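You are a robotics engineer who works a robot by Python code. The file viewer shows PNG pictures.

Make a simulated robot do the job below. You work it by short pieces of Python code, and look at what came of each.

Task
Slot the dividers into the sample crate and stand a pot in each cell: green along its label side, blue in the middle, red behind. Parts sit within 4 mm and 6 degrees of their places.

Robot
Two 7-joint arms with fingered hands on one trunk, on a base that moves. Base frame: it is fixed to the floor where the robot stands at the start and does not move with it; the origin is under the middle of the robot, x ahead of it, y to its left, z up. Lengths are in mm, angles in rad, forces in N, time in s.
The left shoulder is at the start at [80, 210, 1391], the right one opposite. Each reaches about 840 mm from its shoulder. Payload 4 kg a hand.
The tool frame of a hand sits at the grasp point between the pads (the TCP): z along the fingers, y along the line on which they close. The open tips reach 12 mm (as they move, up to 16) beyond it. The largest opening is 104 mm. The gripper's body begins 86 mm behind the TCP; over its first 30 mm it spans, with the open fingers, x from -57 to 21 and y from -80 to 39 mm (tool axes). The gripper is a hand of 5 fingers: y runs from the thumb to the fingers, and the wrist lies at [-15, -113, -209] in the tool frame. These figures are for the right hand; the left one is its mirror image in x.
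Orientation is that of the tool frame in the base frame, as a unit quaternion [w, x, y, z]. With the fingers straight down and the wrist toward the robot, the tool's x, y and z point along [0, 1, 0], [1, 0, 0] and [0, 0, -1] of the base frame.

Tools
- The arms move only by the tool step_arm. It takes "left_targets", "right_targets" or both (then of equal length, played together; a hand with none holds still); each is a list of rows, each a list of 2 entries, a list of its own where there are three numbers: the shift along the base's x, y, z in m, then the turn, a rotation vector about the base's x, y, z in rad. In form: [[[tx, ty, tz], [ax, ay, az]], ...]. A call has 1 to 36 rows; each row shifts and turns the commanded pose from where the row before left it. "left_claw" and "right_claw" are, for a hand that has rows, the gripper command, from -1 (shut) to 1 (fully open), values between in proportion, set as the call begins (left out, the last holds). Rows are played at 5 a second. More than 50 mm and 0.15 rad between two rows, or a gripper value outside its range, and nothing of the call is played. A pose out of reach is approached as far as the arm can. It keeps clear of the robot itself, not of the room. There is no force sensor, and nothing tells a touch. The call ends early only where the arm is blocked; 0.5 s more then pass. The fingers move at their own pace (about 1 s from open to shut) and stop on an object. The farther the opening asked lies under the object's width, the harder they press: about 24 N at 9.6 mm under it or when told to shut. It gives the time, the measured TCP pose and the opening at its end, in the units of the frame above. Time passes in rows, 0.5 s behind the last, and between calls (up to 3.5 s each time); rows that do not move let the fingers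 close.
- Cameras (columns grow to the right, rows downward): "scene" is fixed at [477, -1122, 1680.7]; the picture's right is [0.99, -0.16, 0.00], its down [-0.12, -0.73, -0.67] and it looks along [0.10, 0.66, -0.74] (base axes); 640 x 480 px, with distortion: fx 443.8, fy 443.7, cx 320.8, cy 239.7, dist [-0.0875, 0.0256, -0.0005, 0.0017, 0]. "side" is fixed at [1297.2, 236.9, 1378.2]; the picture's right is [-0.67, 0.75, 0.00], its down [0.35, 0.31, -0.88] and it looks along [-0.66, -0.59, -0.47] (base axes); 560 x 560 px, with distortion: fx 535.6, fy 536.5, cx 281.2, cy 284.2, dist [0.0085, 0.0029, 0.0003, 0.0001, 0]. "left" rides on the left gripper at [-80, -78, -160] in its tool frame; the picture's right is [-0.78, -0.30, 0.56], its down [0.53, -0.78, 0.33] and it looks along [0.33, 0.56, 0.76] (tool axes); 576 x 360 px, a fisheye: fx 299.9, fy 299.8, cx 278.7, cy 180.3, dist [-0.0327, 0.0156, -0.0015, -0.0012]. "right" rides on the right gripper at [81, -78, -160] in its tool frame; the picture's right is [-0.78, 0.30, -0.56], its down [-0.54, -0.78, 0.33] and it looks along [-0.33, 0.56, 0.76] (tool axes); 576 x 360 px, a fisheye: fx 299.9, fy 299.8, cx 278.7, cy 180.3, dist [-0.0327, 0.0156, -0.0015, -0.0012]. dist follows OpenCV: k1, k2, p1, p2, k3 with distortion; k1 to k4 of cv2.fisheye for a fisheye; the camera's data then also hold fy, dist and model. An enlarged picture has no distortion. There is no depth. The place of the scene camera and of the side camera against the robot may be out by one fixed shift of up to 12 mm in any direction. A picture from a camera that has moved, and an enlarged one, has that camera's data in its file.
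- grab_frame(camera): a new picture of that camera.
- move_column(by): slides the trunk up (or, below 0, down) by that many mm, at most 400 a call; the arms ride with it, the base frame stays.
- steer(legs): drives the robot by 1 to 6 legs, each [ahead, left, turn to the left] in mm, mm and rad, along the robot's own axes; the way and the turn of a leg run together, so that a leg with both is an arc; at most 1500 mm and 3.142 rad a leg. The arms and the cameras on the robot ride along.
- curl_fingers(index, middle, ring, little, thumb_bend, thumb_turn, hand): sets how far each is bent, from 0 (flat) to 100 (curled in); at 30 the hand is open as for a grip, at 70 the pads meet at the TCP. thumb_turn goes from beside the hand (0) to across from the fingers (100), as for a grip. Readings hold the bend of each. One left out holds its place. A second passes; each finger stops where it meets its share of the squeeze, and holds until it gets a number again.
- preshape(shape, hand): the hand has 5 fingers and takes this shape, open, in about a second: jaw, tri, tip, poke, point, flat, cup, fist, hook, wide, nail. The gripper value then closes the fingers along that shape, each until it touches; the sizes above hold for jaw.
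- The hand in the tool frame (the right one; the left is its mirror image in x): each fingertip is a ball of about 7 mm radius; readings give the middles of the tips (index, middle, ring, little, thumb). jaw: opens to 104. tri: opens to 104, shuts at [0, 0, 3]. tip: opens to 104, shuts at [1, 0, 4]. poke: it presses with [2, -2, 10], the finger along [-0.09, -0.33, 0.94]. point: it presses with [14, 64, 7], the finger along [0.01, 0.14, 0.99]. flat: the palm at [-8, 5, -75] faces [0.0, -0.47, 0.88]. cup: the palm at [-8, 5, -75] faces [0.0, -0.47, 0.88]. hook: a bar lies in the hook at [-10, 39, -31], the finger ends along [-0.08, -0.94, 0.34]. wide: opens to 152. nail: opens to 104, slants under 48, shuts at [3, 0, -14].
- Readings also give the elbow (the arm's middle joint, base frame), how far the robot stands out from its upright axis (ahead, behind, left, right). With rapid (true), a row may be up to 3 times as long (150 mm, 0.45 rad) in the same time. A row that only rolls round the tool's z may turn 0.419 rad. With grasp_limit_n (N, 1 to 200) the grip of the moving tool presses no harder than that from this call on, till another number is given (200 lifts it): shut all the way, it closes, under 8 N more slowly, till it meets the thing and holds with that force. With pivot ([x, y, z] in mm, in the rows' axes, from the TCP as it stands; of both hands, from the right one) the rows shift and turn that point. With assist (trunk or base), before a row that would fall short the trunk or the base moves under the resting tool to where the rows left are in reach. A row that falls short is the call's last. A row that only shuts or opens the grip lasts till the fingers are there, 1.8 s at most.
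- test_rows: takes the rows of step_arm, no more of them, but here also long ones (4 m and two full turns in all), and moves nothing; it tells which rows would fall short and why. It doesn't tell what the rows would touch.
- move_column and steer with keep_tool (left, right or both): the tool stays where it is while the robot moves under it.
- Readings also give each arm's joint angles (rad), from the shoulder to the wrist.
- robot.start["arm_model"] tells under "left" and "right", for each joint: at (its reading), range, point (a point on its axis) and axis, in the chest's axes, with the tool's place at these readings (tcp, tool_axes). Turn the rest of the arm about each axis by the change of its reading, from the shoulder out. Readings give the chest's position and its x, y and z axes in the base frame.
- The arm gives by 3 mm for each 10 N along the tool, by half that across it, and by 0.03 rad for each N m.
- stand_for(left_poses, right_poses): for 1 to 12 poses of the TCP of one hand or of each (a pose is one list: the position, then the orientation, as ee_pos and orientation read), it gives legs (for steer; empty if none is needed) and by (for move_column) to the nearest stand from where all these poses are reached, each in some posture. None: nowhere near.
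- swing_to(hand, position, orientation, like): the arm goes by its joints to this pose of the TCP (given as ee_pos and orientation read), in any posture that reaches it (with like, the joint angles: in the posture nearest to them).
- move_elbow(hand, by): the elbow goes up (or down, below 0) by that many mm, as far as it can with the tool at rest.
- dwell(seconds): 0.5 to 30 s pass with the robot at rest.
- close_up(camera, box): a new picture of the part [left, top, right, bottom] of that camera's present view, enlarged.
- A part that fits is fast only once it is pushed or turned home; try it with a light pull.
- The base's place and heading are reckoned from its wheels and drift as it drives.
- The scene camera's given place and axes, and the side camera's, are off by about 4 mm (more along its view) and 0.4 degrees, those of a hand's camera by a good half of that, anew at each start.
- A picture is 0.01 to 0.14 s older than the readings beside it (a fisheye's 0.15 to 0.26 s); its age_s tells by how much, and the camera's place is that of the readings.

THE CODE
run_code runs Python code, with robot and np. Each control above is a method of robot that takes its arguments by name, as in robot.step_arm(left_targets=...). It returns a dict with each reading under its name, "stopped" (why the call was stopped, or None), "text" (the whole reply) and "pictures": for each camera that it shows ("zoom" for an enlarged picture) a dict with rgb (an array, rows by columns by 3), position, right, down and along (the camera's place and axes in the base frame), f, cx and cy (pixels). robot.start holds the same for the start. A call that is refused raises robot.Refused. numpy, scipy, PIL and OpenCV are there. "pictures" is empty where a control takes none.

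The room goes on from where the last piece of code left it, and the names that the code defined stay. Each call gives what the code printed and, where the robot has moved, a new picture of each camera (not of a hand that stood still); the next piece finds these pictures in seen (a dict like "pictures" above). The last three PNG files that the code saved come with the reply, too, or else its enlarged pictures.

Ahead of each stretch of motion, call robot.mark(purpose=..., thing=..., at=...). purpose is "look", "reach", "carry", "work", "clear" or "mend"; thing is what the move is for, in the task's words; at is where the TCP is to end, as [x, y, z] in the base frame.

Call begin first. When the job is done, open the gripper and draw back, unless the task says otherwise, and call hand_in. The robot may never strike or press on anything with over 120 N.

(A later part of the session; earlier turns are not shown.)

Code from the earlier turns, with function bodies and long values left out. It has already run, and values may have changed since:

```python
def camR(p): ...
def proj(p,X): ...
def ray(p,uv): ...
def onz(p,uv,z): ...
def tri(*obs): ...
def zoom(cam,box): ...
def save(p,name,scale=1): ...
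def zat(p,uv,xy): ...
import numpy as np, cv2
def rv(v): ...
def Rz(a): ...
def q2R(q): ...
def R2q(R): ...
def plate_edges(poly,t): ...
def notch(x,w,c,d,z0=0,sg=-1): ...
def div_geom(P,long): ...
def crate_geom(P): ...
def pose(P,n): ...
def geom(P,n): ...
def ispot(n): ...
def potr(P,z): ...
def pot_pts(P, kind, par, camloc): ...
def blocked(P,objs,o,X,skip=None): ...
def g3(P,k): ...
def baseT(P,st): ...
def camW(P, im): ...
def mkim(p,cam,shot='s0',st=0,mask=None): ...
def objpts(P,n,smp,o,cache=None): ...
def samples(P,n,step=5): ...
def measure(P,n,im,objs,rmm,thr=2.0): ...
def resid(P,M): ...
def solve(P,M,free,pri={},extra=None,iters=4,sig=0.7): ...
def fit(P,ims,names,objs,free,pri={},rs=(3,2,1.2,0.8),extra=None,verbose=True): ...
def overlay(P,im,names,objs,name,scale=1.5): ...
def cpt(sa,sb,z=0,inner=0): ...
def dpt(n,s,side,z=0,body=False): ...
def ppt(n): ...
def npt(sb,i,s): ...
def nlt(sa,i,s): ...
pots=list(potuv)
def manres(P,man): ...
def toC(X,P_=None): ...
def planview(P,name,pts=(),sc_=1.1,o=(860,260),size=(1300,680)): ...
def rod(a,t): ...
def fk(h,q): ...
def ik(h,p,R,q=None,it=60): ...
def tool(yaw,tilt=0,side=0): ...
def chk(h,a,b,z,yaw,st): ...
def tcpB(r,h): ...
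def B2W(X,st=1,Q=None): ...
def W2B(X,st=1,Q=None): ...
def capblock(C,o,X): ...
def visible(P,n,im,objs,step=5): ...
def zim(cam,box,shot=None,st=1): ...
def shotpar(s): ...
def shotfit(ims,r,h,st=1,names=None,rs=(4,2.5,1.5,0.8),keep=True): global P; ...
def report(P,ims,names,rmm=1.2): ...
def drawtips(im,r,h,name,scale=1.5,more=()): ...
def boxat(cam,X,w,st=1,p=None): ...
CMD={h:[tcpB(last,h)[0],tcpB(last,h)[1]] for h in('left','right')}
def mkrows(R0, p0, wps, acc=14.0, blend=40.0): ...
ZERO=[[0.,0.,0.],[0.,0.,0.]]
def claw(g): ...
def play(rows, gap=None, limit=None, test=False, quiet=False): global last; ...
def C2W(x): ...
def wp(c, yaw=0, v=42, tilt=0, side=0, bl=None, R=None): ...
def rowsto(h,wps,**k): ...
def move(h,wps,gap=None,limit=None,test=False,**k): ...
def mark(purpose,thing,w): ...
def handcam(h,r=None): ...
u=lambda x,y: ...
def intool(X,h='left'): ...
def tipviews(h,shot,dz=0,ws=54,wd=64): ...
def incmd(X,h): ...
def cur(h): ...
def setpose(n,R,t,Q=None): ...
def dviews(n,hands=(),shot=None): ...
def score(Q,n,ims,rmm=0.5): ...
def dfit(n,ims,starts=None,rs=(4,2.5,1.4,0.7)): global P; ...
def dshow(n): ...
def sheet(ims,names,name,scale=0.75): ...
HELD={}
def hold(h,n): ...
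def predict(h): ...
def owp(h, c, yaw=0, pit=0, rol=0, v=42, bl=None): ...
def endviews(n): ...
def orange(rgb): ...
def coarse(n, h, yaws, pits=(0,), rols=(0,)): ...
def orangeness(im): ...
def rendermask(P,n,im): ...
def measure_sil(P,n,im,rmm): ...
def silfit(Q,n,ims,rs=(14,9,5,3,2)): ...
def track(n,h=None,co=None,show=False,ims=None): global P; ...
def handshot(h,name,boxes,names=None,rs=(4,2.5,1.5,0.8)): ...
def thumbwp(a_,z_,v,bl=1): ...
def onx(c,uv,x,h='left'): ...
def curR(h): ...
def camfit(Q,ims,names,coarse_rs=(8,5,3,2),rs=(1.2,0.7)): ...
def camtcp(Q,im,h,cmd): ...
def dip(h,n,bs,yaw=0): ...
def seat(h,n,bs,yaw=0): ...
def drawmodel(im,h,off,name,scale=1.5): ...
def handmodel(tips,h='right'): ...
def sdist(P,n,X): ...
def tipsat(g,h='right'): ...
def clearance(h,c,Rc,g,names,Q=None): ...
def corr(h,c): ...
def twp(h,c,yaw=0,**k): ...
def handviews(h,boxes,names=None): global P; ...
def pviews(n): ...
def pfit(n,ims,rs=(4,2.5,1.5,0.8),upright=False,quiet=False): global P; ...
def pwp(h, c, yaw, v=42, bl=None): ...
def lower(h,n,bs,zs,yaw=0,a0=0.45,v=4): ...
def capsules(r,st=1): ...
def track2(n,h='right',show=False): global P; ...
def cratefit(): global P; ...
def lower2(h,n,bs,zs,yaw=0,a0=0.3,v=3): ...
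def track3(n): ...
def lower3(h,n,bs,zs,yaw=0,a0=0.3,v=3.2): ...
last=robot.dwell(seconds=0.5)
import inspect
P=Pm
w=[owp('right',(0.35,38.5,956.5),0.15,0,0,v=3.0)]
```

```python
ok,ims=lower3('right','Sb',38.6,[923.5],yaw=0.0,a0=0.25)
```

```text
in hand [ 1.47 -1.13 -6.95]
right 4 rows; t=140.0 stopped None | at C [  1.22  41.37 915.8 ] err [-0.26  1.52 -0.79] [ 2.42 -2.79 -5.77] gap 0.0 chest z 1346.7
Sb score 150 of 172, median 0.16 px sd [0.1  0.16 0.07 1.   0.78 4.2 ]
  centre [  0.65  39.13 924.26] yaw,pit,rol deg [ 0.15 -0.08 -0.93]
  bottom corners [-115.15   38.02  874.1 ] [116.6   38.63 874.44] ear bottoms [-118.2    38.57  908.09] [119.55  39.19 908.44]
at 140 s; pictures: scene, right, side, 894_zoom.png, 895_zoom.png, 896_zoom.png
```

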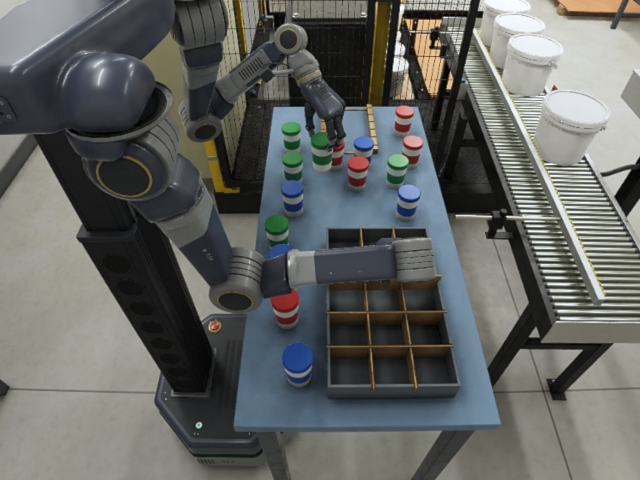

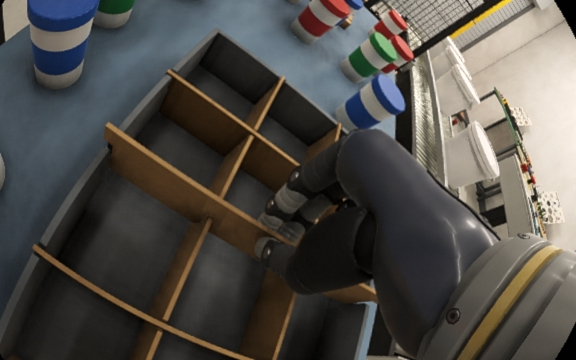

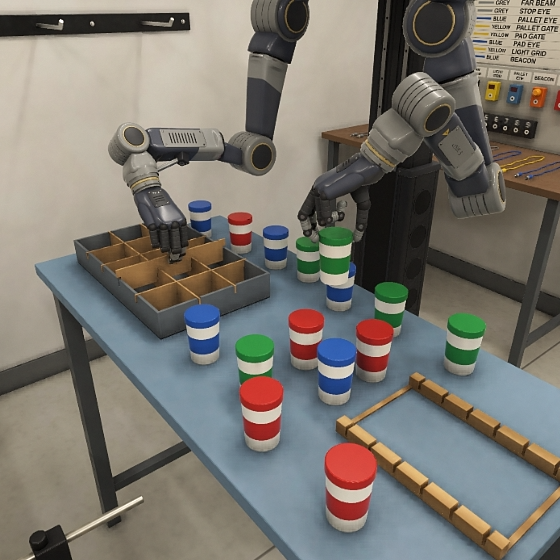

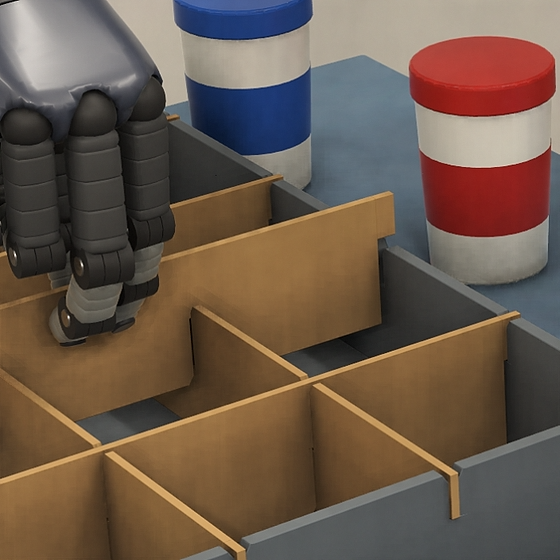

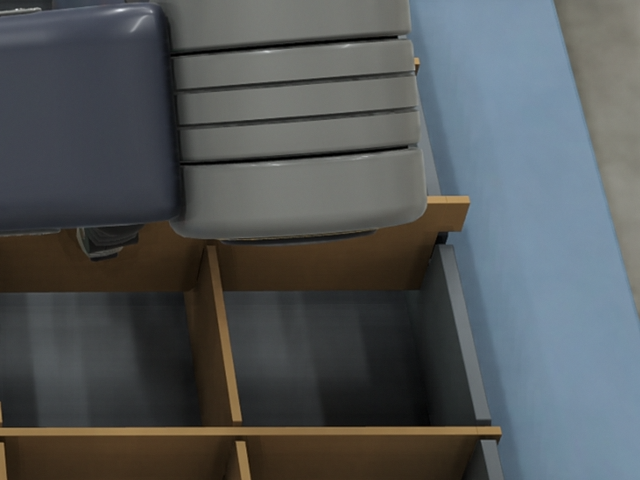

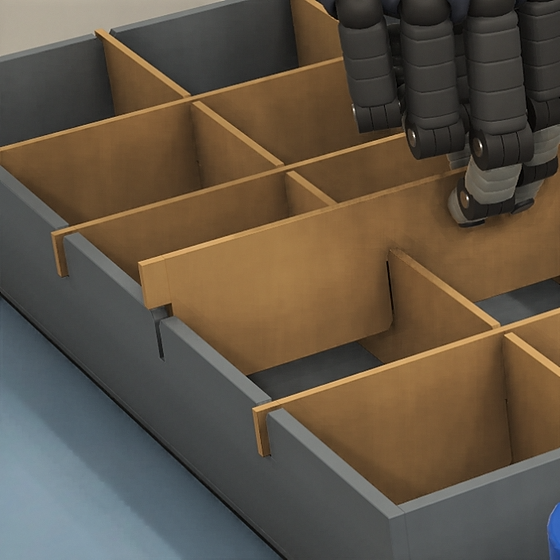

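```python
hold('right','Sb')
w=[owp('right',(0.1,38.8,921.5),0.05,0,-0.3,v=2.5,bl=.5),owp('right',(0.1,38.8,914),0.05,0,-0.3,v=4)]
mark('work','short divider',w[-1]); move('right',w); predict('right'); ims=track3('Sb')
if abs(np.degrees(P['Sb.pit']))<0.7 and abs(pose(P,'Sb')[1][2]-914)<1.5:
    hold('right','Sb')
    w=[owp('right',(0.15,38.8,904.4),0.05,0,0,v=4)]
    mark('work','short divider',w[-1]); move('right',w); predict('right'); ims=track3('Sb')
sheet(ims,['Sb','crate','L1','L2','Sa','Sd'],'s.png',0.8)
```

```text
in hand [ 1.06 -0.58 -7.69]
right 4 rows; t=141.1 stopped None | at C [  0.09  41.5  905.  ] err [-0.77  1.99 -1.33] [-2.36  0.96 -1.99] gap 0.0 chest z 1346.7
Sb score 118 of 150, median 0.16 px sd [0.12 0.18 0.09 1.07 0.86 4.69]
  centre [ -0.02  39.12 913.19] yaw,pit,rol deg [ 0.15 -0.01 -0.62]
  bottom corners [-115.89   38.29  863.19] [115.86  38.88 863.21] ear bottoms [-118.89   38.65  897.18] [118.86  39.25 897.21]
in hand [ 1.18 -0.28 -6.88]
right 3 rows; t=142.0 stopped None | at C [  0.19  40.81 897.  ] err [-0.9   1.56 -0.54] [-3.3  -2.17 -2.39] gap 0.0 chest z 1346.7
Sb score 79 of 88, median 0.09 px sd [ 0.15  0.36  0.2   2.83  1.76 18.19]
  centre [  0.04  38.5  904.95] yaw,pit,rol deg [-0.04  0.08 -0.5 ]
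  bottom corners [-115.91   38.15  855.1 ] [115.85  37.98 854.79] ear bottoms [-118.86   38.45  889.11] [118.89  38.27 888.79]
at 142 s; pictures: scene, right, side, s.png
```

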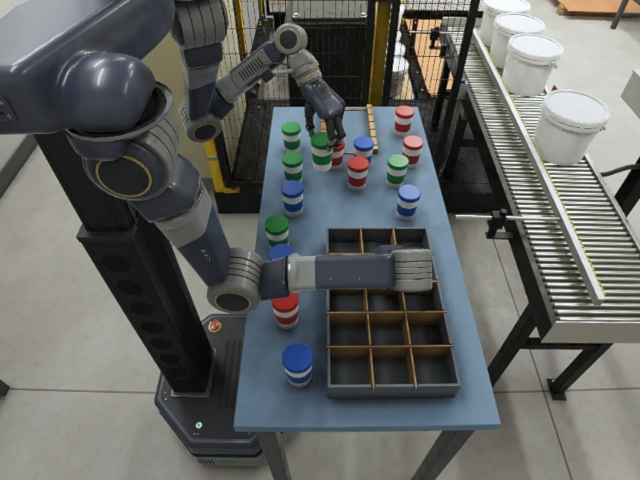

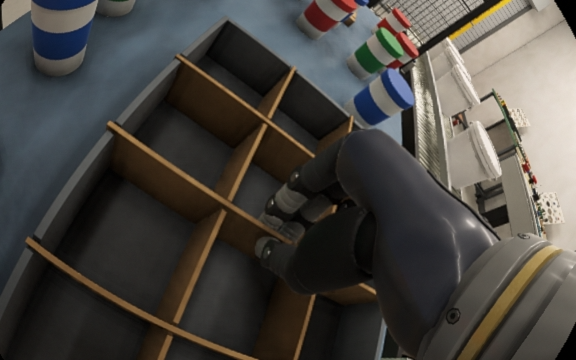

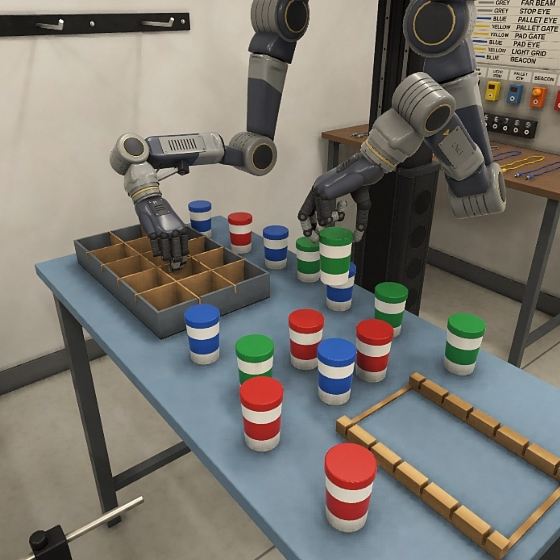

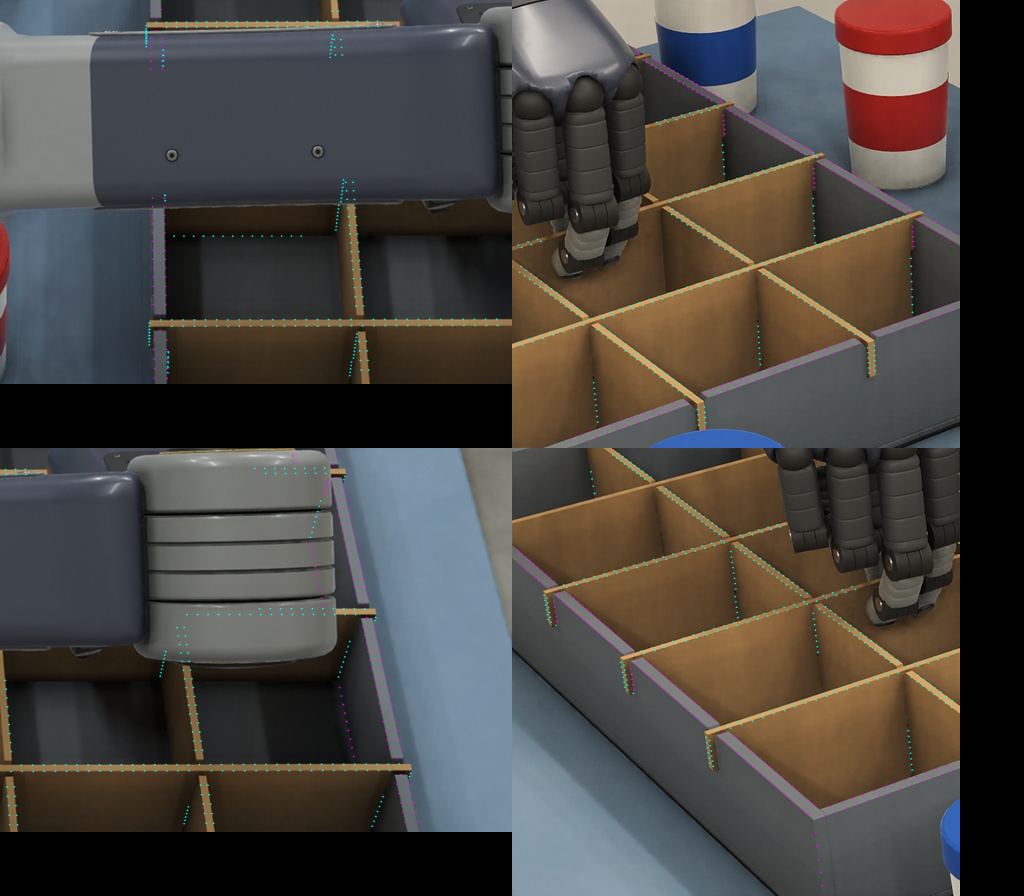

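```python
ST=(-457,130,0,1346)
yaws=[-90,-75,-60,-45,-30,-15,0,15,30,45,60,75,90]
print('yaw     ',' '.join('%6d'%y for y in yaws))
pc={n:toC(pose(P,n)[1]) for n in pots}
for h in ['left','right']:
    print(h)
    for n in sorted(pots):
        if n=='G3': continue
        a,b,_=pc[n]
        if h=='right' and b>450: continue
        if h=='left' and b<0: continue
        print('%-8s'%n,' '.join('%6.2f'%min(chk(h,a,b,z,y,ST)[0] for z in (931,1035)) for y in yaws))
    for a in (-78,0,78):
        for b in ((-78,0,78,156) if h=='left' else (-156,-78,0)):
            print('%4d%4d'%(a,b),' '.join('%6.2f'%min(chk(h,a,b,z,y,ST)[0] for z in (935,1035)) for y in yaws))
```

```text
yaw         -90    -75    -60    -45    -30    -15      0     15     30     45     60     75     90
left
B1        -1.95   0.25   0.17   0.08   0.01  -0.23  -0.31  -0.11   0.04   0.12   0.20  -2.88  -1.79
B2         0.24   0.32   0.27   0.27   0.30   0.18   0.01  -0.66  -1.07  -0.97  -1.04  -1.00  -0.40
B4         0.41   0.48   0.40   0.38   0.36   0.32   0.35   0.42   0.48   0.56   0.68   0.65   0.71
B5         0.52   0.56   0.58   0.48   0.46   0.50   0.54   0.59   0.66   0.71   0.70   0.62   0.50
G1        -0.16  -0.66  -0.54  -0.66  -0.80   0.37   0.44   0.39   0.30   0.24   0.22   0.23   0.24
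G2        -1.53  -0.97  -1.88   0.33   0.24   0.15   0.08   0.01  -0.12  -0.06   0.03   0.10   0.19
G4         0.21   0.13   0.06   0.03   0.04   0.09   0.16   0.24  -1.77  -2.56  -2.27  -2.10  -2.37
G5         0.39   0.52   0.52   0.54   0.43   0.43   0.48   0.55   0.62   0.71   0.74   0.74   0.64
R2         0.36   0.26   0.16   0.19   0.14   0.17   0.26   0.37   0.35   0.36   0.32   0.47   0.33
R3         0.53   0.38   0.30   0.35   0.25   0.31   0.39   0.43   0.41   0.39   0.49   0.41   0.65
R4        -3.20  -0.05   0.14   0.39   0.50   0.50   0.56   0.64   0.72   0.77   0.77   0.64   0.47
R5        -5.62  -5.59  -4.05  -3.17  -0.60   0.10   0.33   0.47   0.54   0.55   0.49   0.38   0.19
 -78 -78   0.65   0.62   0.60   0.57   0.53   0.45   0.39   0.36   0.37   0.17  -0.21  -2.80  -2.37
 -78   0   0.61   0.52   0.50   0.50   0.47   0.40   0.33   0.28   0.28   0.25   0.28   0.27   0.12
 -78  78   0.53   0.43   0.42   0.45   0.44   0.38   0.30   0.23   0.21   0.24   0.18   0.26   0.30
 -78 156   0.39   0.35   0.32   0.39   0.43   0.40   0.32   0.22   0.16   0.19   0.14   0.22   0.32
   0 -78   0.44   0.59   0.68   0.68   0.65   0.59   0.54   0.36   0.11  -0.64  -3.42  -3.58  -4.15
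   0   0   0.65   0.60   0.58   0.58   0.57   0.54   0.50   0.48   0.49   0.42   0.18  -0.19  -2.68
   0  78   0.62   0.56   0.50   0.50   0.51   0.50   0.47   0.45   0.46   0.42   0.46   0.38   0.24
   0 156   0.54   0.55   0.44   0.43   0.46   0.47   0.45   0.42   0.44   0.42   0.43   0.48   0.38
  78 -78  -0.28   0.11   0.29   0.37   0.38   0.32   0.18  -0.09  -1.79  -0.95  -5.03  -5.66  -6.59
  78   0   0.24   0.45   0.59   0.67   0.69   0.67   0.60   0.46   0.27  -0.04  -2.63  -3.69  -4.06
  78  78   0.46   0.62   0.59   0.59   0.61   0.62   0.62   0.62   0.62   0.46   0.24  -0.10  -2.66
  78 156   0.58   0.62   0.55   0.52   0.54   0.57   0.58   0.61   0.64   0.64   0.58   0.39   0.15
right
B1        -0.55  -0.26   0.00   0.06   0.13   0.20   0.26   0.32   0.36   0.40   0.40   0.59   0.54
B2         0.12   0.18   0.24   0.31   0.37   0.29   0.21   0.13   0.09   0.09   0.12   0.19   0.10
B3         0.29   0.20   0.12   0.07   0.04   0.06   0.11   0.18   0.09  -0.76  -1.13  -0.43  -0.93
B5        -5.13  -4.10  -1.58  -2.12  -0.03   0.25   0.42   0.52   0.55   0.52   0.43   0.28   0.01
G2        -2.70  -3.00  -3.44  -2.49  -0.72  -0.12   0.05   0.11   0.16   0.19   0.20   0.31   0.27
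G4         0.03   0.08   0.14   0.21   0.28   0.35   0.42   0.39   0.32   0.28   0.27   0.31   0.38
G5        -7.77  -7.20  -6.34  -6.08  -5.48  -3.05  -0.46  -1.25  -0.19  -0.16  -0.32  -1.97  -3.85
R1         0.25   0.30   0.25   0.16   0.08   0.02  -0.19  -0.23   0.00   0.06   0.14   0.23  -1.52
R3        -5.87  -4.89  -2.62  -3.80  -3.00  -0.06   0.24   0.41   0.51   0.55   0.53   0.44   0.29
 -78-156   0.14   0.13   0.16   0.30   0.32   0.32   0.35   0.29   0.21   0.24   0.24   0.36   0.47
 -78 -78   0.03   0.13   0.05   0.15   0.31   0.29   0.29   0.33   0.28   0.22   0.31   0.27   0.54
 -78   0   0.25   0.05   0.14   0.07   0.16   0.31   0.32   0.32   0.36   0.30   0.46   0.35   0.60
   0-156   0.37   0.35   0.35   0.33   0.40   0.44   0.45   0.44   0.48   0.52   0.56   0.59   0.50
   0 -78   0.46   0.29   0.35   0.28   0.33   0.40   0.44   0.45   0.49   0.58   0.57   0.65   0.59
   0   0   0.51   0.35   0.29   0.35   0.28   0.34   0.42   0.46   0.51   0.64   0.62   0.68   0.66
  78-156   0.53   0.50   0.52   0.43   0.46   0.51   0.56   0.61   0.67   0.71   0.67   0.55   0.36
  78 -78   0.52   0.48   0.48   0.43   0.41   0.47   0.53   0.60   0.68   0.74   0.73   0.66   0.53
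  78   0   0.47   0.48   0.45   0.49   0.40   0.43   0.50   0.59   0.67   0.75   0.77   0.72   0.60
at 142 s; pictures: none, as the robot has not moved
```

```python
for k,v in dict(z=904.8,pit=0.,rol=0.).items(): print(k,P['Sb.'+k])
P['Sb.pit']=P['Sb.rol']=0.
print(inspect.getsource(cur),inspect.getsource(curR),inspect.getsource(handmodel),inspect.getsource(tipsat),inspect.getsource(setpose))
def simrows(h,rows):
    R,p=CMD[h][0].copy(),CMD[h][1].copy(); out=[]
    Rb=baseT(P,1)[0]
    for d,w in rows:
        for k in range(3):
            p=p+np.array(d)*1000/3; R=rv(np.array(w)/3)@R; out.append((R.copy(),p.copy()))
    return out
def pathcheck(h,rows,gap,skip=(),held=None):
    Rb=baseT(P,1)[0]; Rc0=Rz(-P['crate.yaw']); mn={}; mp={}
    others=[n for n in pots if n not in skip and n!=held]
    for R,p in simrows(h,rows):
        c=toC(B2W(p)); c=c+corr(h,c)
        near=[n for n in others if np.linalg.norm(toC(pose(P,n)[1])[:2]-c[:2])<220]
        for n,v in clearance(h,c,Rc0@Rb@R,gap,near).items(): mn[n]=min(mn.get(n,1e9),v)
        if held:
            _,Ro,to=HELD[h]; t=toC(B2W(p+R@to)); zb=t[2]-P['pH']
            for n in near:
                o=toC(pose(P,n)[1]); dr=np.linalg.norm(o[:2]-t[:2])-2*P['prl']; dz=max(zb-o[2],o[2]-P['pH']-t[2])
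                d=np.hypot(max(dr,0),max(dz,0)) if max(dr,dz)>0 else max(dr,dz); mp[n]=min(mp.get(n,1e9),round(d,1))
            # crate walls and dividers
            da=np.abs(np.array([-119.1,-38.9,38.9,119.1])-t[0]).min(); db=np.abs(np.array([-197,-116.6,-38.9,38.9,116.6,197])-t[1]).min()
            oa=max(abs(t[0])-119.1,0); ob=max(abs(t[1])-197,0)
            dd=min(np.hypot(da,ob),np.hypot(db,oa))-2.5-26; dz=zb-904.8
            d=np.hypot(max(dd,0),max(dz,0)) if max(dd,dz)>0 else max(dd,dz); mp['crate']=min(mp.get('crate',1e9),round(d,1))
    print('hand clear',{k:v for k,v in mn.items() if v<30},'| pot clear',{k:float(v) for k,v in mp.items() if v<30})
def reachw(h,n,yaw,zc=982,via=(),zg=931):
    a,b,_=toC(pose(P,n)[1]); c=cur(h); d=np.array([a,b])-c[:2]
    w0=(W2B(C2W([c[0],c[1],zc])),CMD[h][0],42,22)
    return [w0]+list(via)+[twp(h,(a,b,zc+3),yaw,v=45,bl=26),twp(h,(a,b,zg),yaw,v=26)]
w=reachw('right','G4',40); rows=rowsto('right',w); play({'right':[ZERO]*2+rows},test=True); pathcheck('right',rows,72)
```

```text
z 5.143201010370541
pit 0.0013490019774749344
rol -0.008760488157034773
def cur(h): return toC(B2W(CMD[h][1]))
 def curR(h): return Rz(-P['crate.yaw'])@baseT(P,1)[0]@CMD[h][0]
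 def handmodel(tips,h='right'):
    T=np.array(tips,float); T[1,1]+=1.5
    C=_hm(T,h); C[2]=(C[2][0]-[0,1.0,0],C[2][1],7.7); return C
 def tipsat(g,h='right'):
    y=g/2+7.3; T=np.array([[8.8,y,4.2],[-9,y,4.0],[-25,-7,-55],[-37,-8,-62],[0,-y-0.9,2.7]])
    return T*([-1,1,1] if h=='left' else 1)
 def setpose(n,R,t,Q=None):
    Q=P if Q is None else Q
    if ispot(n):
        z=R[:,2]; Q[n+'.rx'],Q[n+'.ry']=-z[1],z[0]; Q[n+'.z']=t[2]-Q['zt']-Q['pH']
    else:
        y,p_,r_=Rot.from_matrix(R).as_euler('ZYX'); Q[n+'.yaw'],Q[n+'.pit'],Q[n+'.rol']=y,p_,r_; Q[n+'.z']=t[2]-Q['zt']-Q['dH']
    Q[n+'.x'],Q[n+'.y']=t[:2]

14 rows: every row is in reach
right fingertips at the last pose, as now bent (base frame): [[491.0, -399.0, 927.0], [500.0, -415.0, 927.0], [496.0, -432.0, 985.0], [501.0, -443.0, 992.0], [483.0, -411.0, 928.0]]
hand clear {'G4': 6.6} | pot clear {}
at 142 s; pictures: scene, side
```

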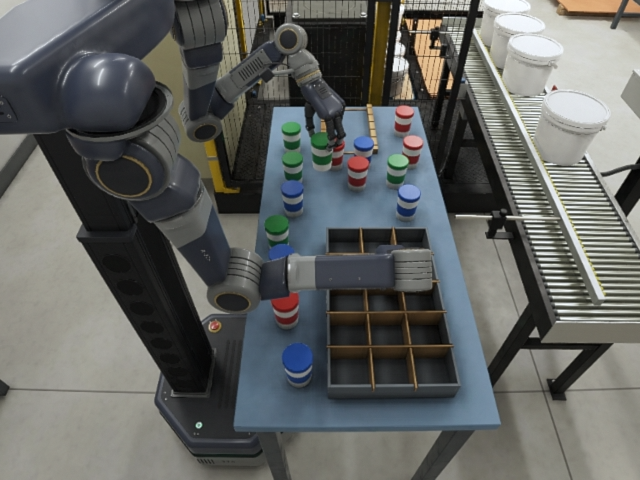

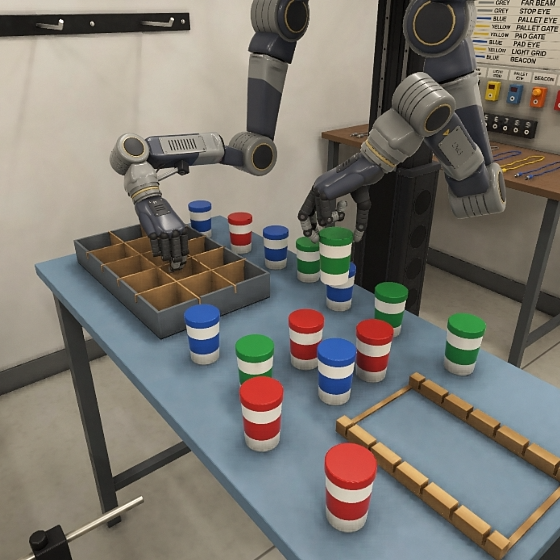

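```python
def release(h,thing,gap=72):
    mark('clear',thing,(CMD[h][1],)); play({h:[ZERO]},{h:gap}); HELD.pop(h,None)
release('right','short divider')
w=reachw('right','G4',40,zg=952); mark('reach','green pot',w[-1]); move('right',w)
print(last['right_shape'],last['right_fingertips'])
ims=track3('Sb')
```

```text
right 1 rows; t=143.6 stopped None | at C [  0.07  40.28 896.8 ] err [-1.1   1.06 -0.74] [-3.16 -0.17 -2.35] gap 73.5 chest z 1346.7
right 12 rows; t=147.1 stopped None | at C [-235.21  185.05  952.  ] err [0.93 0.41 1.  ] [-1.96 -3.49 -3.84] gap 73.7 chest z 1347.6
tri [[7.4, 42.2, 4.4], [-9.0, 42.8, 3.8], [-25.4, -6.5, -55.1], [-37.3, -8.1, -63.0], [0.4, -43.9, 2.6]]
Sb score 189 of 206, median 0.12 px sd [ 0.09  0.05  0.05  0.8   0.74 11.59]
  centre [ -0.11  38.37 904.77] yaw,pit,rol deg [ 0.01 -0.03 -0.3 ]
  bottom corners [-115.97   38.09  854.72] [115.79  38.13 854.83] ear bottoms [-118.98   38.26  888.72] [118.77  38.31 888.83]
at 147 s; pictures: scene, right, side, 914_zoom.png, 915_zoom.png, 916_zoom.png
```

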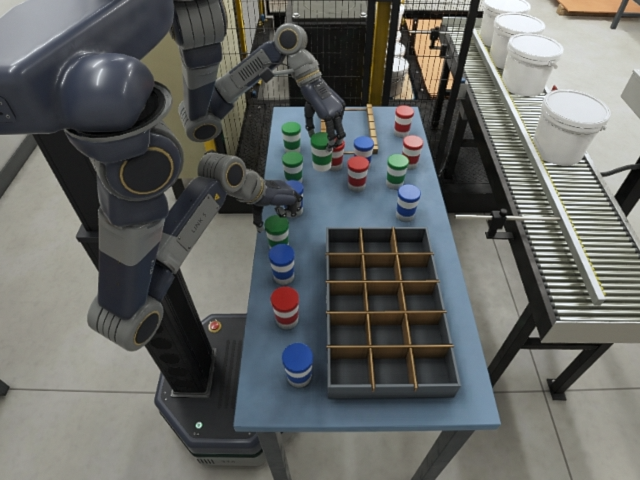

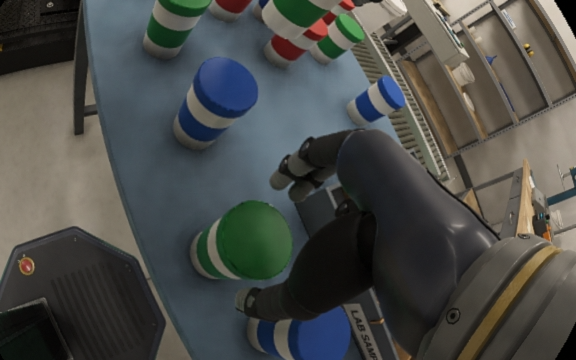

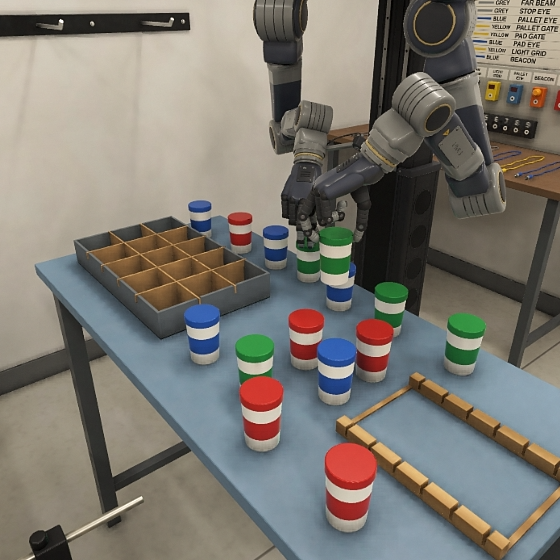

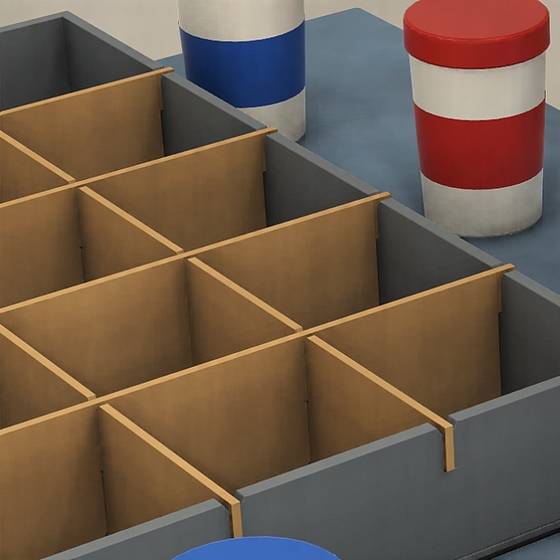

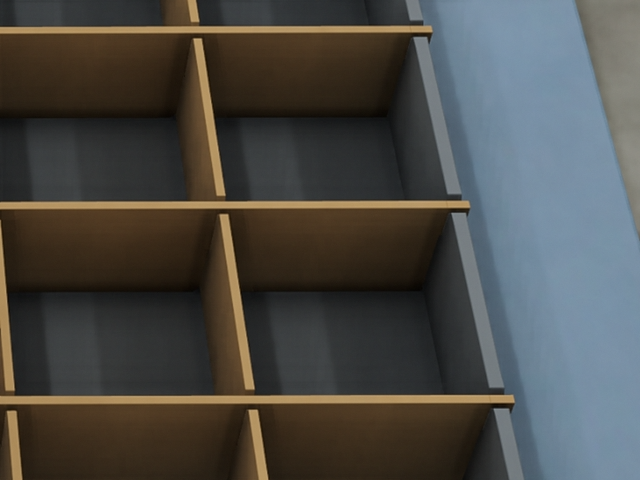

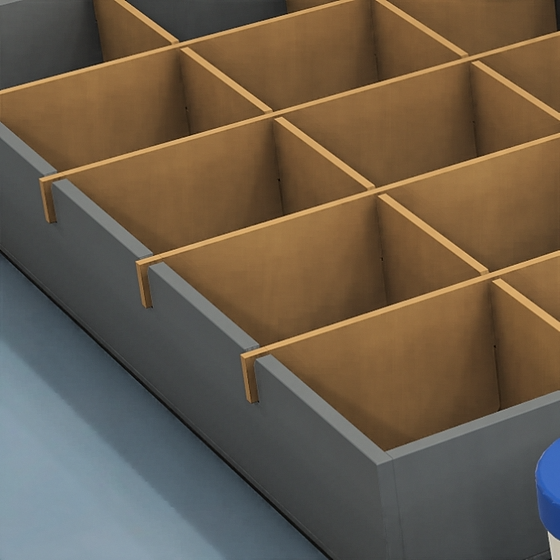

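```python
hv,tr=handviews('right',[[180,185,310,295],[160,45,290,160],[130,0,260,80],[330,60,420,140]],names=['G4','B1','B5','G2','B2','crate'])
print(toC(pose(P,'G4')[1]))
sheet(hv,['G4','B1','B5','G2','B2'],'s.png',0.7)
```

```text
pts 348 median px 0.21 in1px 0.96
sd [0.05 0.14 0.13 0.51 0.28 0.22] rot [ 2.03 -2.73 -1.31] true tcp [-237.94  182.74  952.54] true-cmd [-1.87 -1.75  1.54] expected [-1.33 -0.56  1.  ]
[-237.4   183.93  935.17]
at 147 s; pictures: s.png
```

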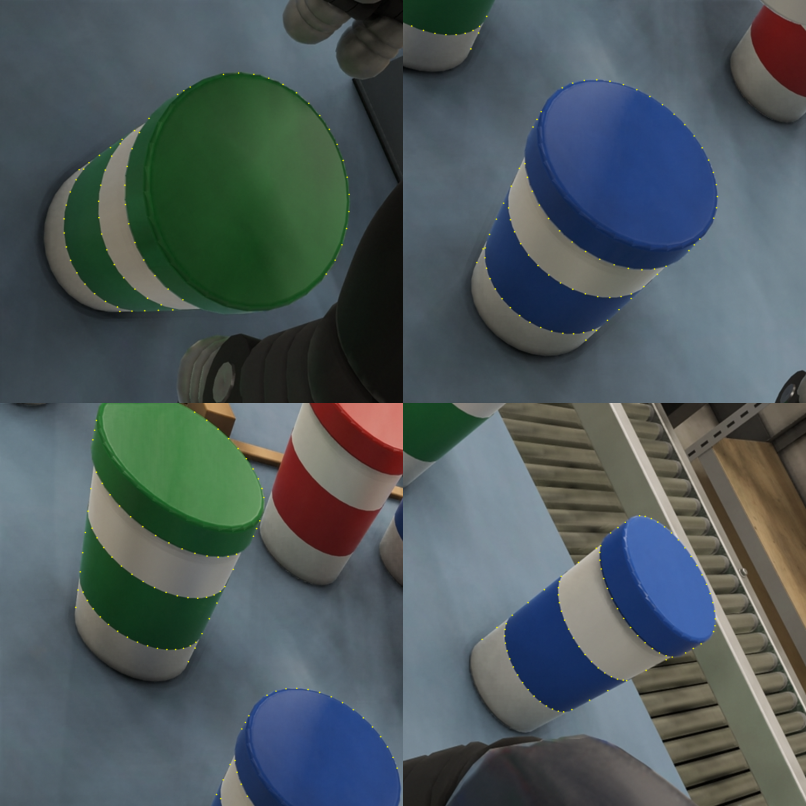

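```python
def grip(h,n):
    play({h:[ZERO]},{h:50}); ims=pviews(n); pfit(n,ims); hold(h,n); print('tips',last[h+'_fingertips']); return ims
a,b,_=toC(pose(P,'G4')[1])
w=[twp('right',(a+0.4,b+0.9,930.6),40,v=20)]; mark('reach','green pot',w[-1]); move('right',w)
ims=grip('right','G4'); sheet(ims,['G4'],'s.png',0.8)
def carryw(h,cell,yaw,zc=1042,via=(),zend=946):
    n=HELD[h][0]; t=toC(pose(P,n)[1]); y0=handyaw(h)
    return [pwp(h,(t[0],t[1],zc),y0,v=40,bl=24)]+list(via)+[pwp(h,(cell[0],cell[1],zc+2),yaw,v=45,bl=22),pwp(h,(cell[0],cell[1],zend),yaw,v=28)]
def handyaw(h):
    y=curR(h)[:,1]; return float(np.degrees(np.arctan2(y[1],y[0])))
def cellc(i,j): return (i*P['pa']+0.15,j*P['pb']-0.15)
w=carryw('right',cellc(-1,-2),45); rows=rowsto('right',w); play({'right':rows},test=True); pathcheck('right',rows,50,held='G4')
```

```text
right 2 rows; t=148.0 stopped None | at C [-236.81  186.22  927.8 ] err [-1.    0.99 -1.8 ] [-1.96 -3.49 -3.84] gap 73.7 chest z 1347.6
right 1 rows; t=149.5 stopped None | at C [-236.84  186.42  927.7 ] err [-1.    1.19 -1.9 ] [-1.96 -3.49 -3.84] gap 50.4 chest z 1347.6
G4 pts [47, 41] med 0.12 top [-237.33  184.43  935.12] foot [-237.42  184.42  849.79] tilt 0.1 sd [0.13 0.1  0.09]
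in hand [ 0.33 -1.89 -5.52]
tips [[7.7, 33.3, 3.6], [-8.6, 32.2, 4.0], [-25.0, -7.2, -59.6], [-36.2, -6.9, -65.9], [-0.1, -34.1, 3.3]]
17 rows: every row is in reach
right fingertips at the last pose, as now bent (base frame): [[618.0, -740.0, 936.0], [627.0, -754.0, 936.0], [605.0, -790.0, 1000.0], [611.0, -799.0, 1006.0], [569.0, -786.0, 937.0]]
hand clear {} | pot clear {'B2': 21.5, 'R1': 23.1, 'crate': 10.3}
at 149 s; pictures: scene, right, side, s.png
```

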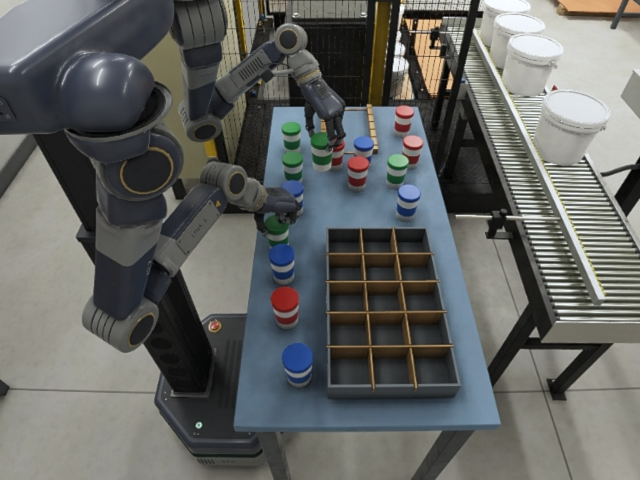

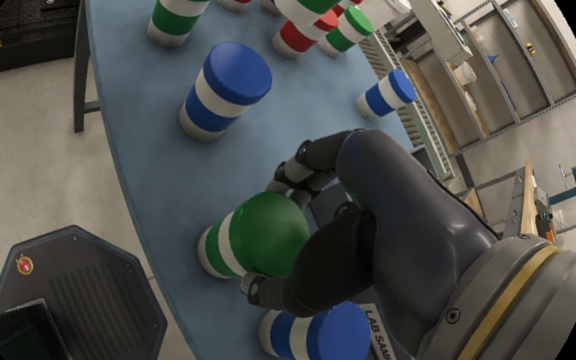

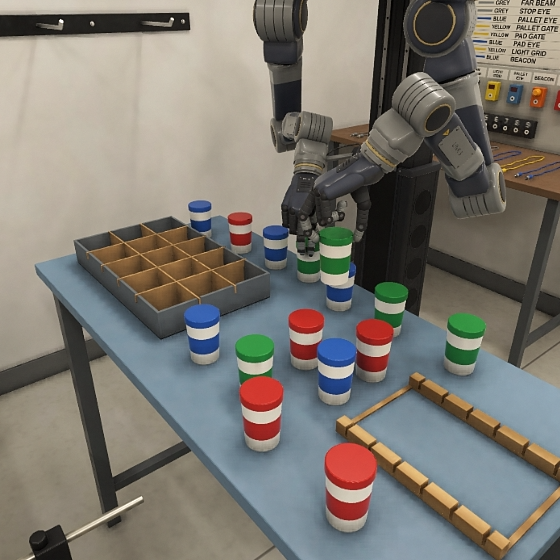

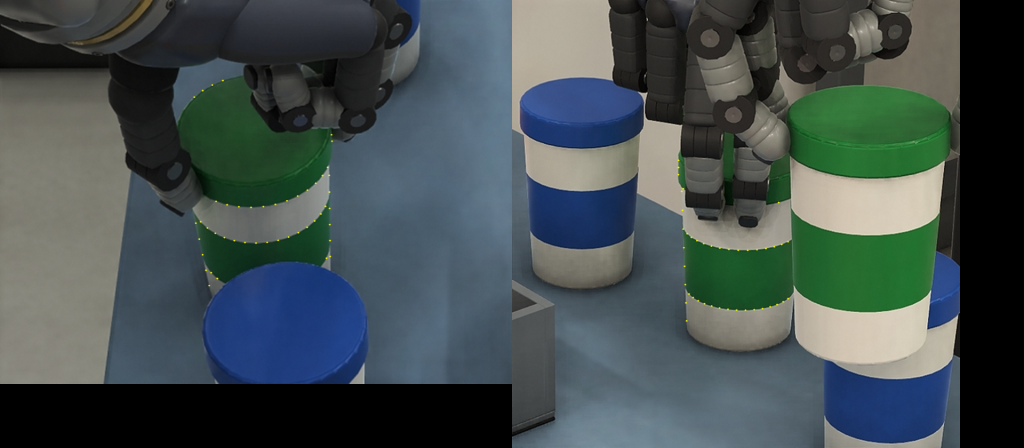

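```python
w=carryw('right',cellc(-1,-2),45,zc=1038,zend=998); mark('carry','green pot',w[-1]); move('right',w); predict('right')
print('pred',toC(pose(P,'G4')[1])); ims=pviews('G4'); pfit('G4',ims); hold('right','G4'); sheet(ims,['G4','crate'],'s.png',0.8)
```

```text
right 15 rows; t=153.0 stopped None | at C [ -76.44 -153.32  992.5 ] err [-0.15  1.29  0.02] [ 1.64  0.16 -8.72] gap 51.2 chest z 1346.2
pred [ -77.67 -155.68  998.  ]
G4 pts [43, 61] med 0.15 top [ -77.34 -153.53  995.44] foot [ -77.77 -154.57  910.11] tilt 0.8 sd [0.13 0.08 0.08]
in hand [ 1.62 -0.14 -2.96]
at 153 s; pictures: scene, right, side, s.png
```

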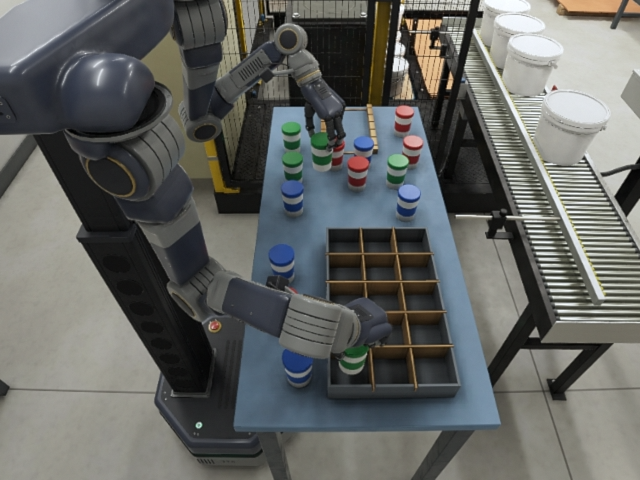

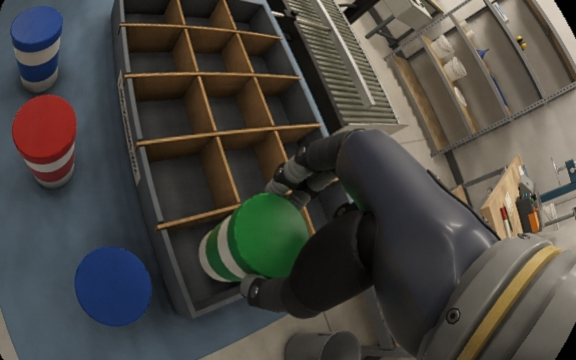

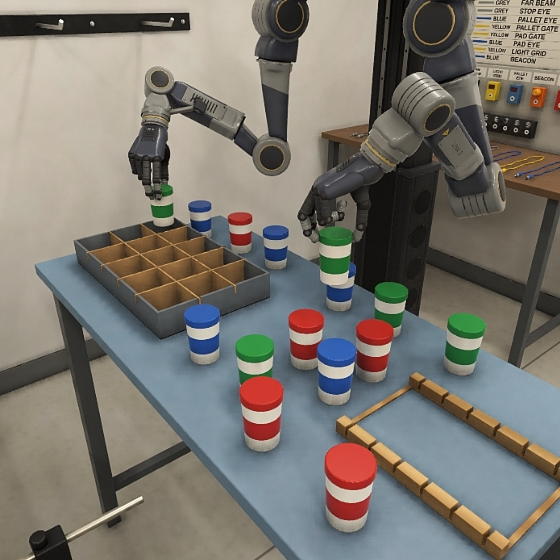

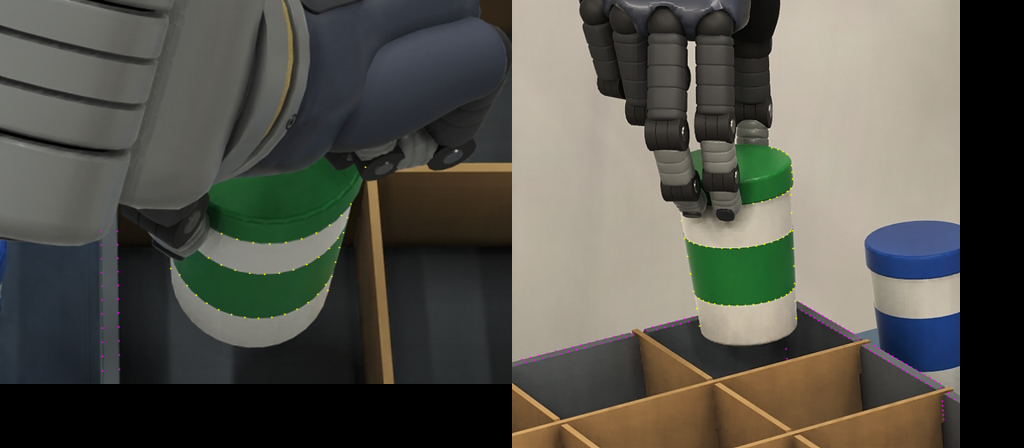

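```python
def setdown(h,cell,thing,z=940.0,v=24):
    n=HELD[h][0]; w=[pwp(h,(cell[0],cell[1],z),round(handyaw(h)/5)*5,v=v)]
    mark('carry',thing,w[-1]); move(h,w); predict(h); ims=pviews(n); pfit(n,ims)
    R,t=pose(P,n); print('off cell: top',toC(t)[:2]-cell,'foot',toC(t+R@[0,0,-P['pH']])[:2]-cell); return ims
ims=setdown('right',cellc(-1,-2),'green pot',z=940.4); sheet(ims,['G4','crate'],'s.png',0.8)
```

```text
right 4 rows; t=154.3 stopped None | at C [ -76.08 -156.3   936.2 ] err [ 0.37  0.33 -1.24] [ -0.64  -1.98 -10.52] gap 51.3 chest z 1346.2
G4 pts [38, 37] med 0.11 top [ -77.78 -155.78  941.23] foot [ -78.92 -155.24  855.91] tilt 0.8 sd [0.16 0.09 0.11]
off cell: top [-0.11 -0.1 ] foot [-1.25  0.44]
at 154 s; pictures: scene, right, side, s.png
```

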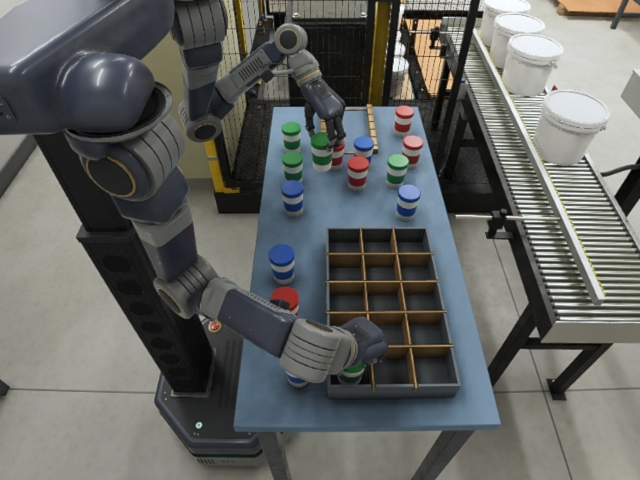

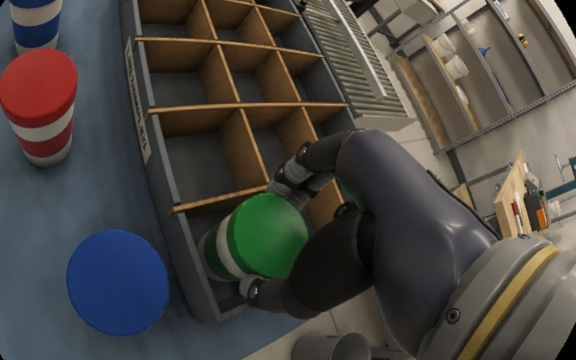

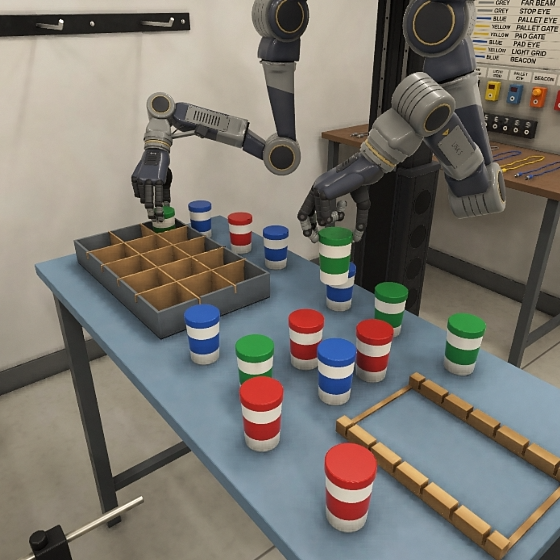

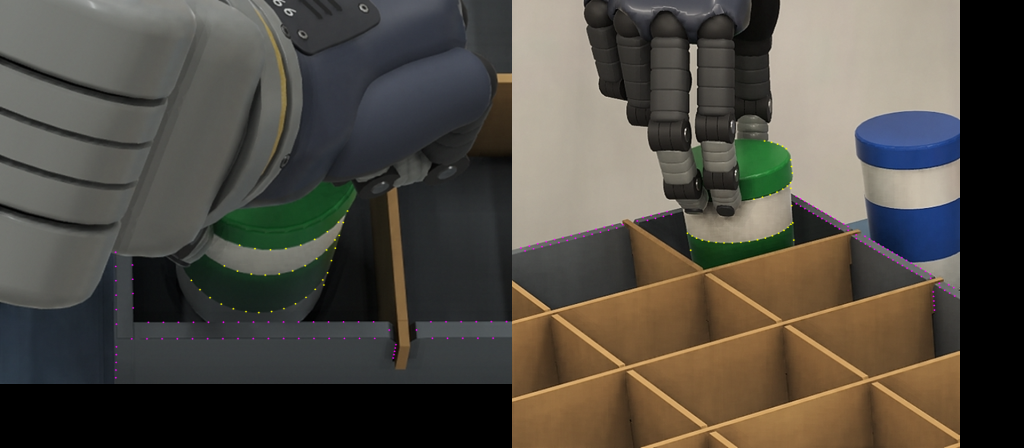

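```python
print([round(chk('right',-160,-300,990,y,ST)[0],2) for y in (-15,0,15,30,45)])
c=cur('right')
w=[(W2B(C2W([c[0],c[1],985])),CMD['right'][0],40,22),twp('right',(-160,-295,990),20,v=42)]
rows=rowsto('right',w); play({'right':rows},test=True); pathcheck('right',rows,72)
wr=w
predict('left'); ims=pviews('G3'); pfit('G3',ims); hold('left','G3')
w=[pwp('left',(*cellc(-1,-1),1038),-45,v=45,bl=22),pwp('left',(*cellc(-1,-1),1000),-45,v=28)]
rows=rowsto('left',w); play({'left':rows},test=True); pathcheck('left',rows,50,held='G3')
```

```text
[np.float64(0.44), np.float64(0.28), np.float64(0.15), np.float64(0.04), np.float64(-0.03)]
8 rows: every row is in reach
right fingertips at the last pose, as now bent (base frame): [[522.0, -878.0, 985.0], [524.0, -894.0, 985.0], [490.0, -917.0, 1048.0], [491.0, -928.0, 1054.0], [456.0, -898.0, 986.0]]
hand clear {'G4': 6.0} | pot clear {}
G3 pts [62, 70] med 0.13 top [-130.55  365.28 1040.88] foot [-130.68  366.99  955.56] tilt 1.2 sd [0.1  0.09 0.05]
in hand [-4.04 -2.86 -3.74]
14 rows: every row is in reach
left fingertips at the last pose, as now bent (base frame): [[621.0, -721.0, 994.0], [635.0, -711.0, 993.0], [626.0, -669.0, 1056.0], [633.0, -661.0, 1062.0], [588.0, -662.0, 994.0]]
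hand clear {} | pot clear {'crate': 14.2, 'G4': 21.4}
at 154 s; pictures: scene, side, 937_zoom.png, 938_zoom.png
```

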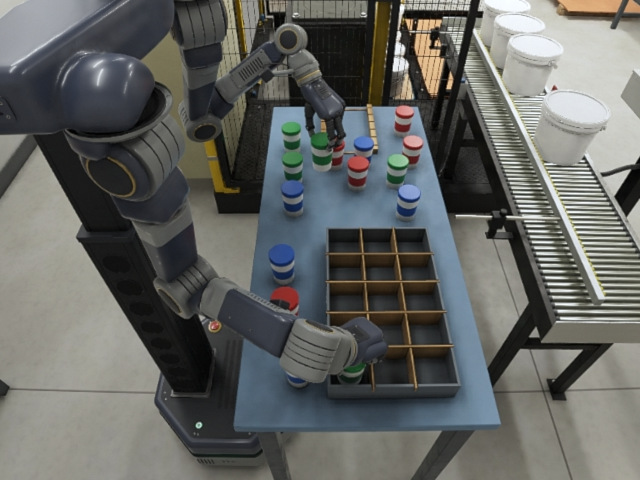

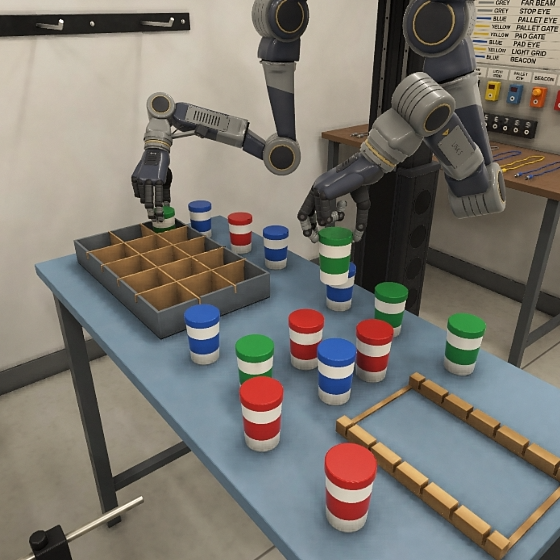

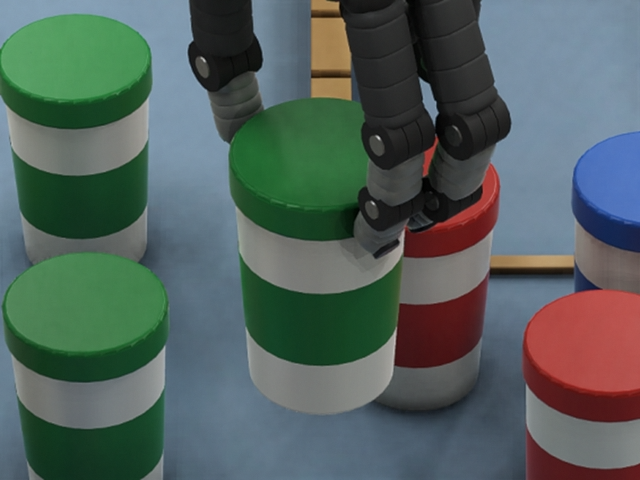

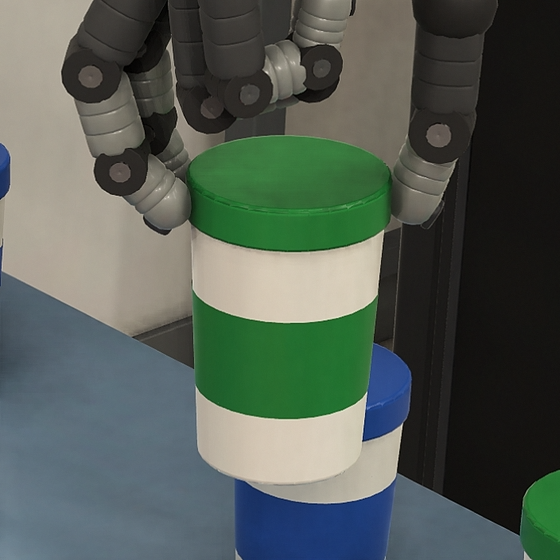

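```python
release('right','green pot')
c=cur('right')
w=[(W2B(C2W([c[0],c[1],985])),CMD['right'][0],40,22),twp('right',(-165,-290,990),12,v=42)]
mark('clear','green pot',w[-1]); move('right',w)
ims=pviews('G4'); pfit('G4',ims)
w=[pwp('left',(*cellc(-1,-1),1038),-45,v=45,bl=22),pwp('left',(*cellc(-1,-1),1000),-45,v=28)]
mark('carry','green pot',w[-1]); move('left',w); predict('left')
print('pred',toC(pose(P,'G3')[1])); ims=pviews('G3'); pfit('G3',ims); hold('left','G3'); sheet(ims,['G3','G4','crate'],'s.png',0.8)
```

```text
right 1 rows; t=155.7 stopped None | at C [ -76.36 -154.52  936.7 ] err [ 0.37  2.13 -0.74] [-3.3   1.6  -8.73] gap 72.8 chest z 1346.2
right 8 rows; t=158.4 stopped None | at C [-166.42 -289.11  989.4 ] err [-0.51  0.74  0.4 ] [-7.03 -1.61  1.43] gap 72.8 chest z 1346.2
G4 pts [82, 63] med 0.19 top [ -77.77 -156.08  940.23] foot [ -77.83 -156.12  854.9 ] tilt 0.0 sd [0.07 0.07 0.07]
left 14 rows; t=162.4 stopped None | at C [-75.43 -76.47 997.8 ] err [-2.52  1.08  1.54] [-1.23  5.24  0.15] gap 50.6 chest z 1347.3
pred [ -77.67  -77.91 1000.  ]
G3 pts [50, 70] med 0.17 top [-75.72 -76.04 998.39] foot [-76.06 -74.95 913.06] tilt 0.8 sd [0.1  0.09 0.07]
in hand [-1.32 -2.83 -2.16]
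at 162 s; pictures: scene, right, left, side, s.png
```

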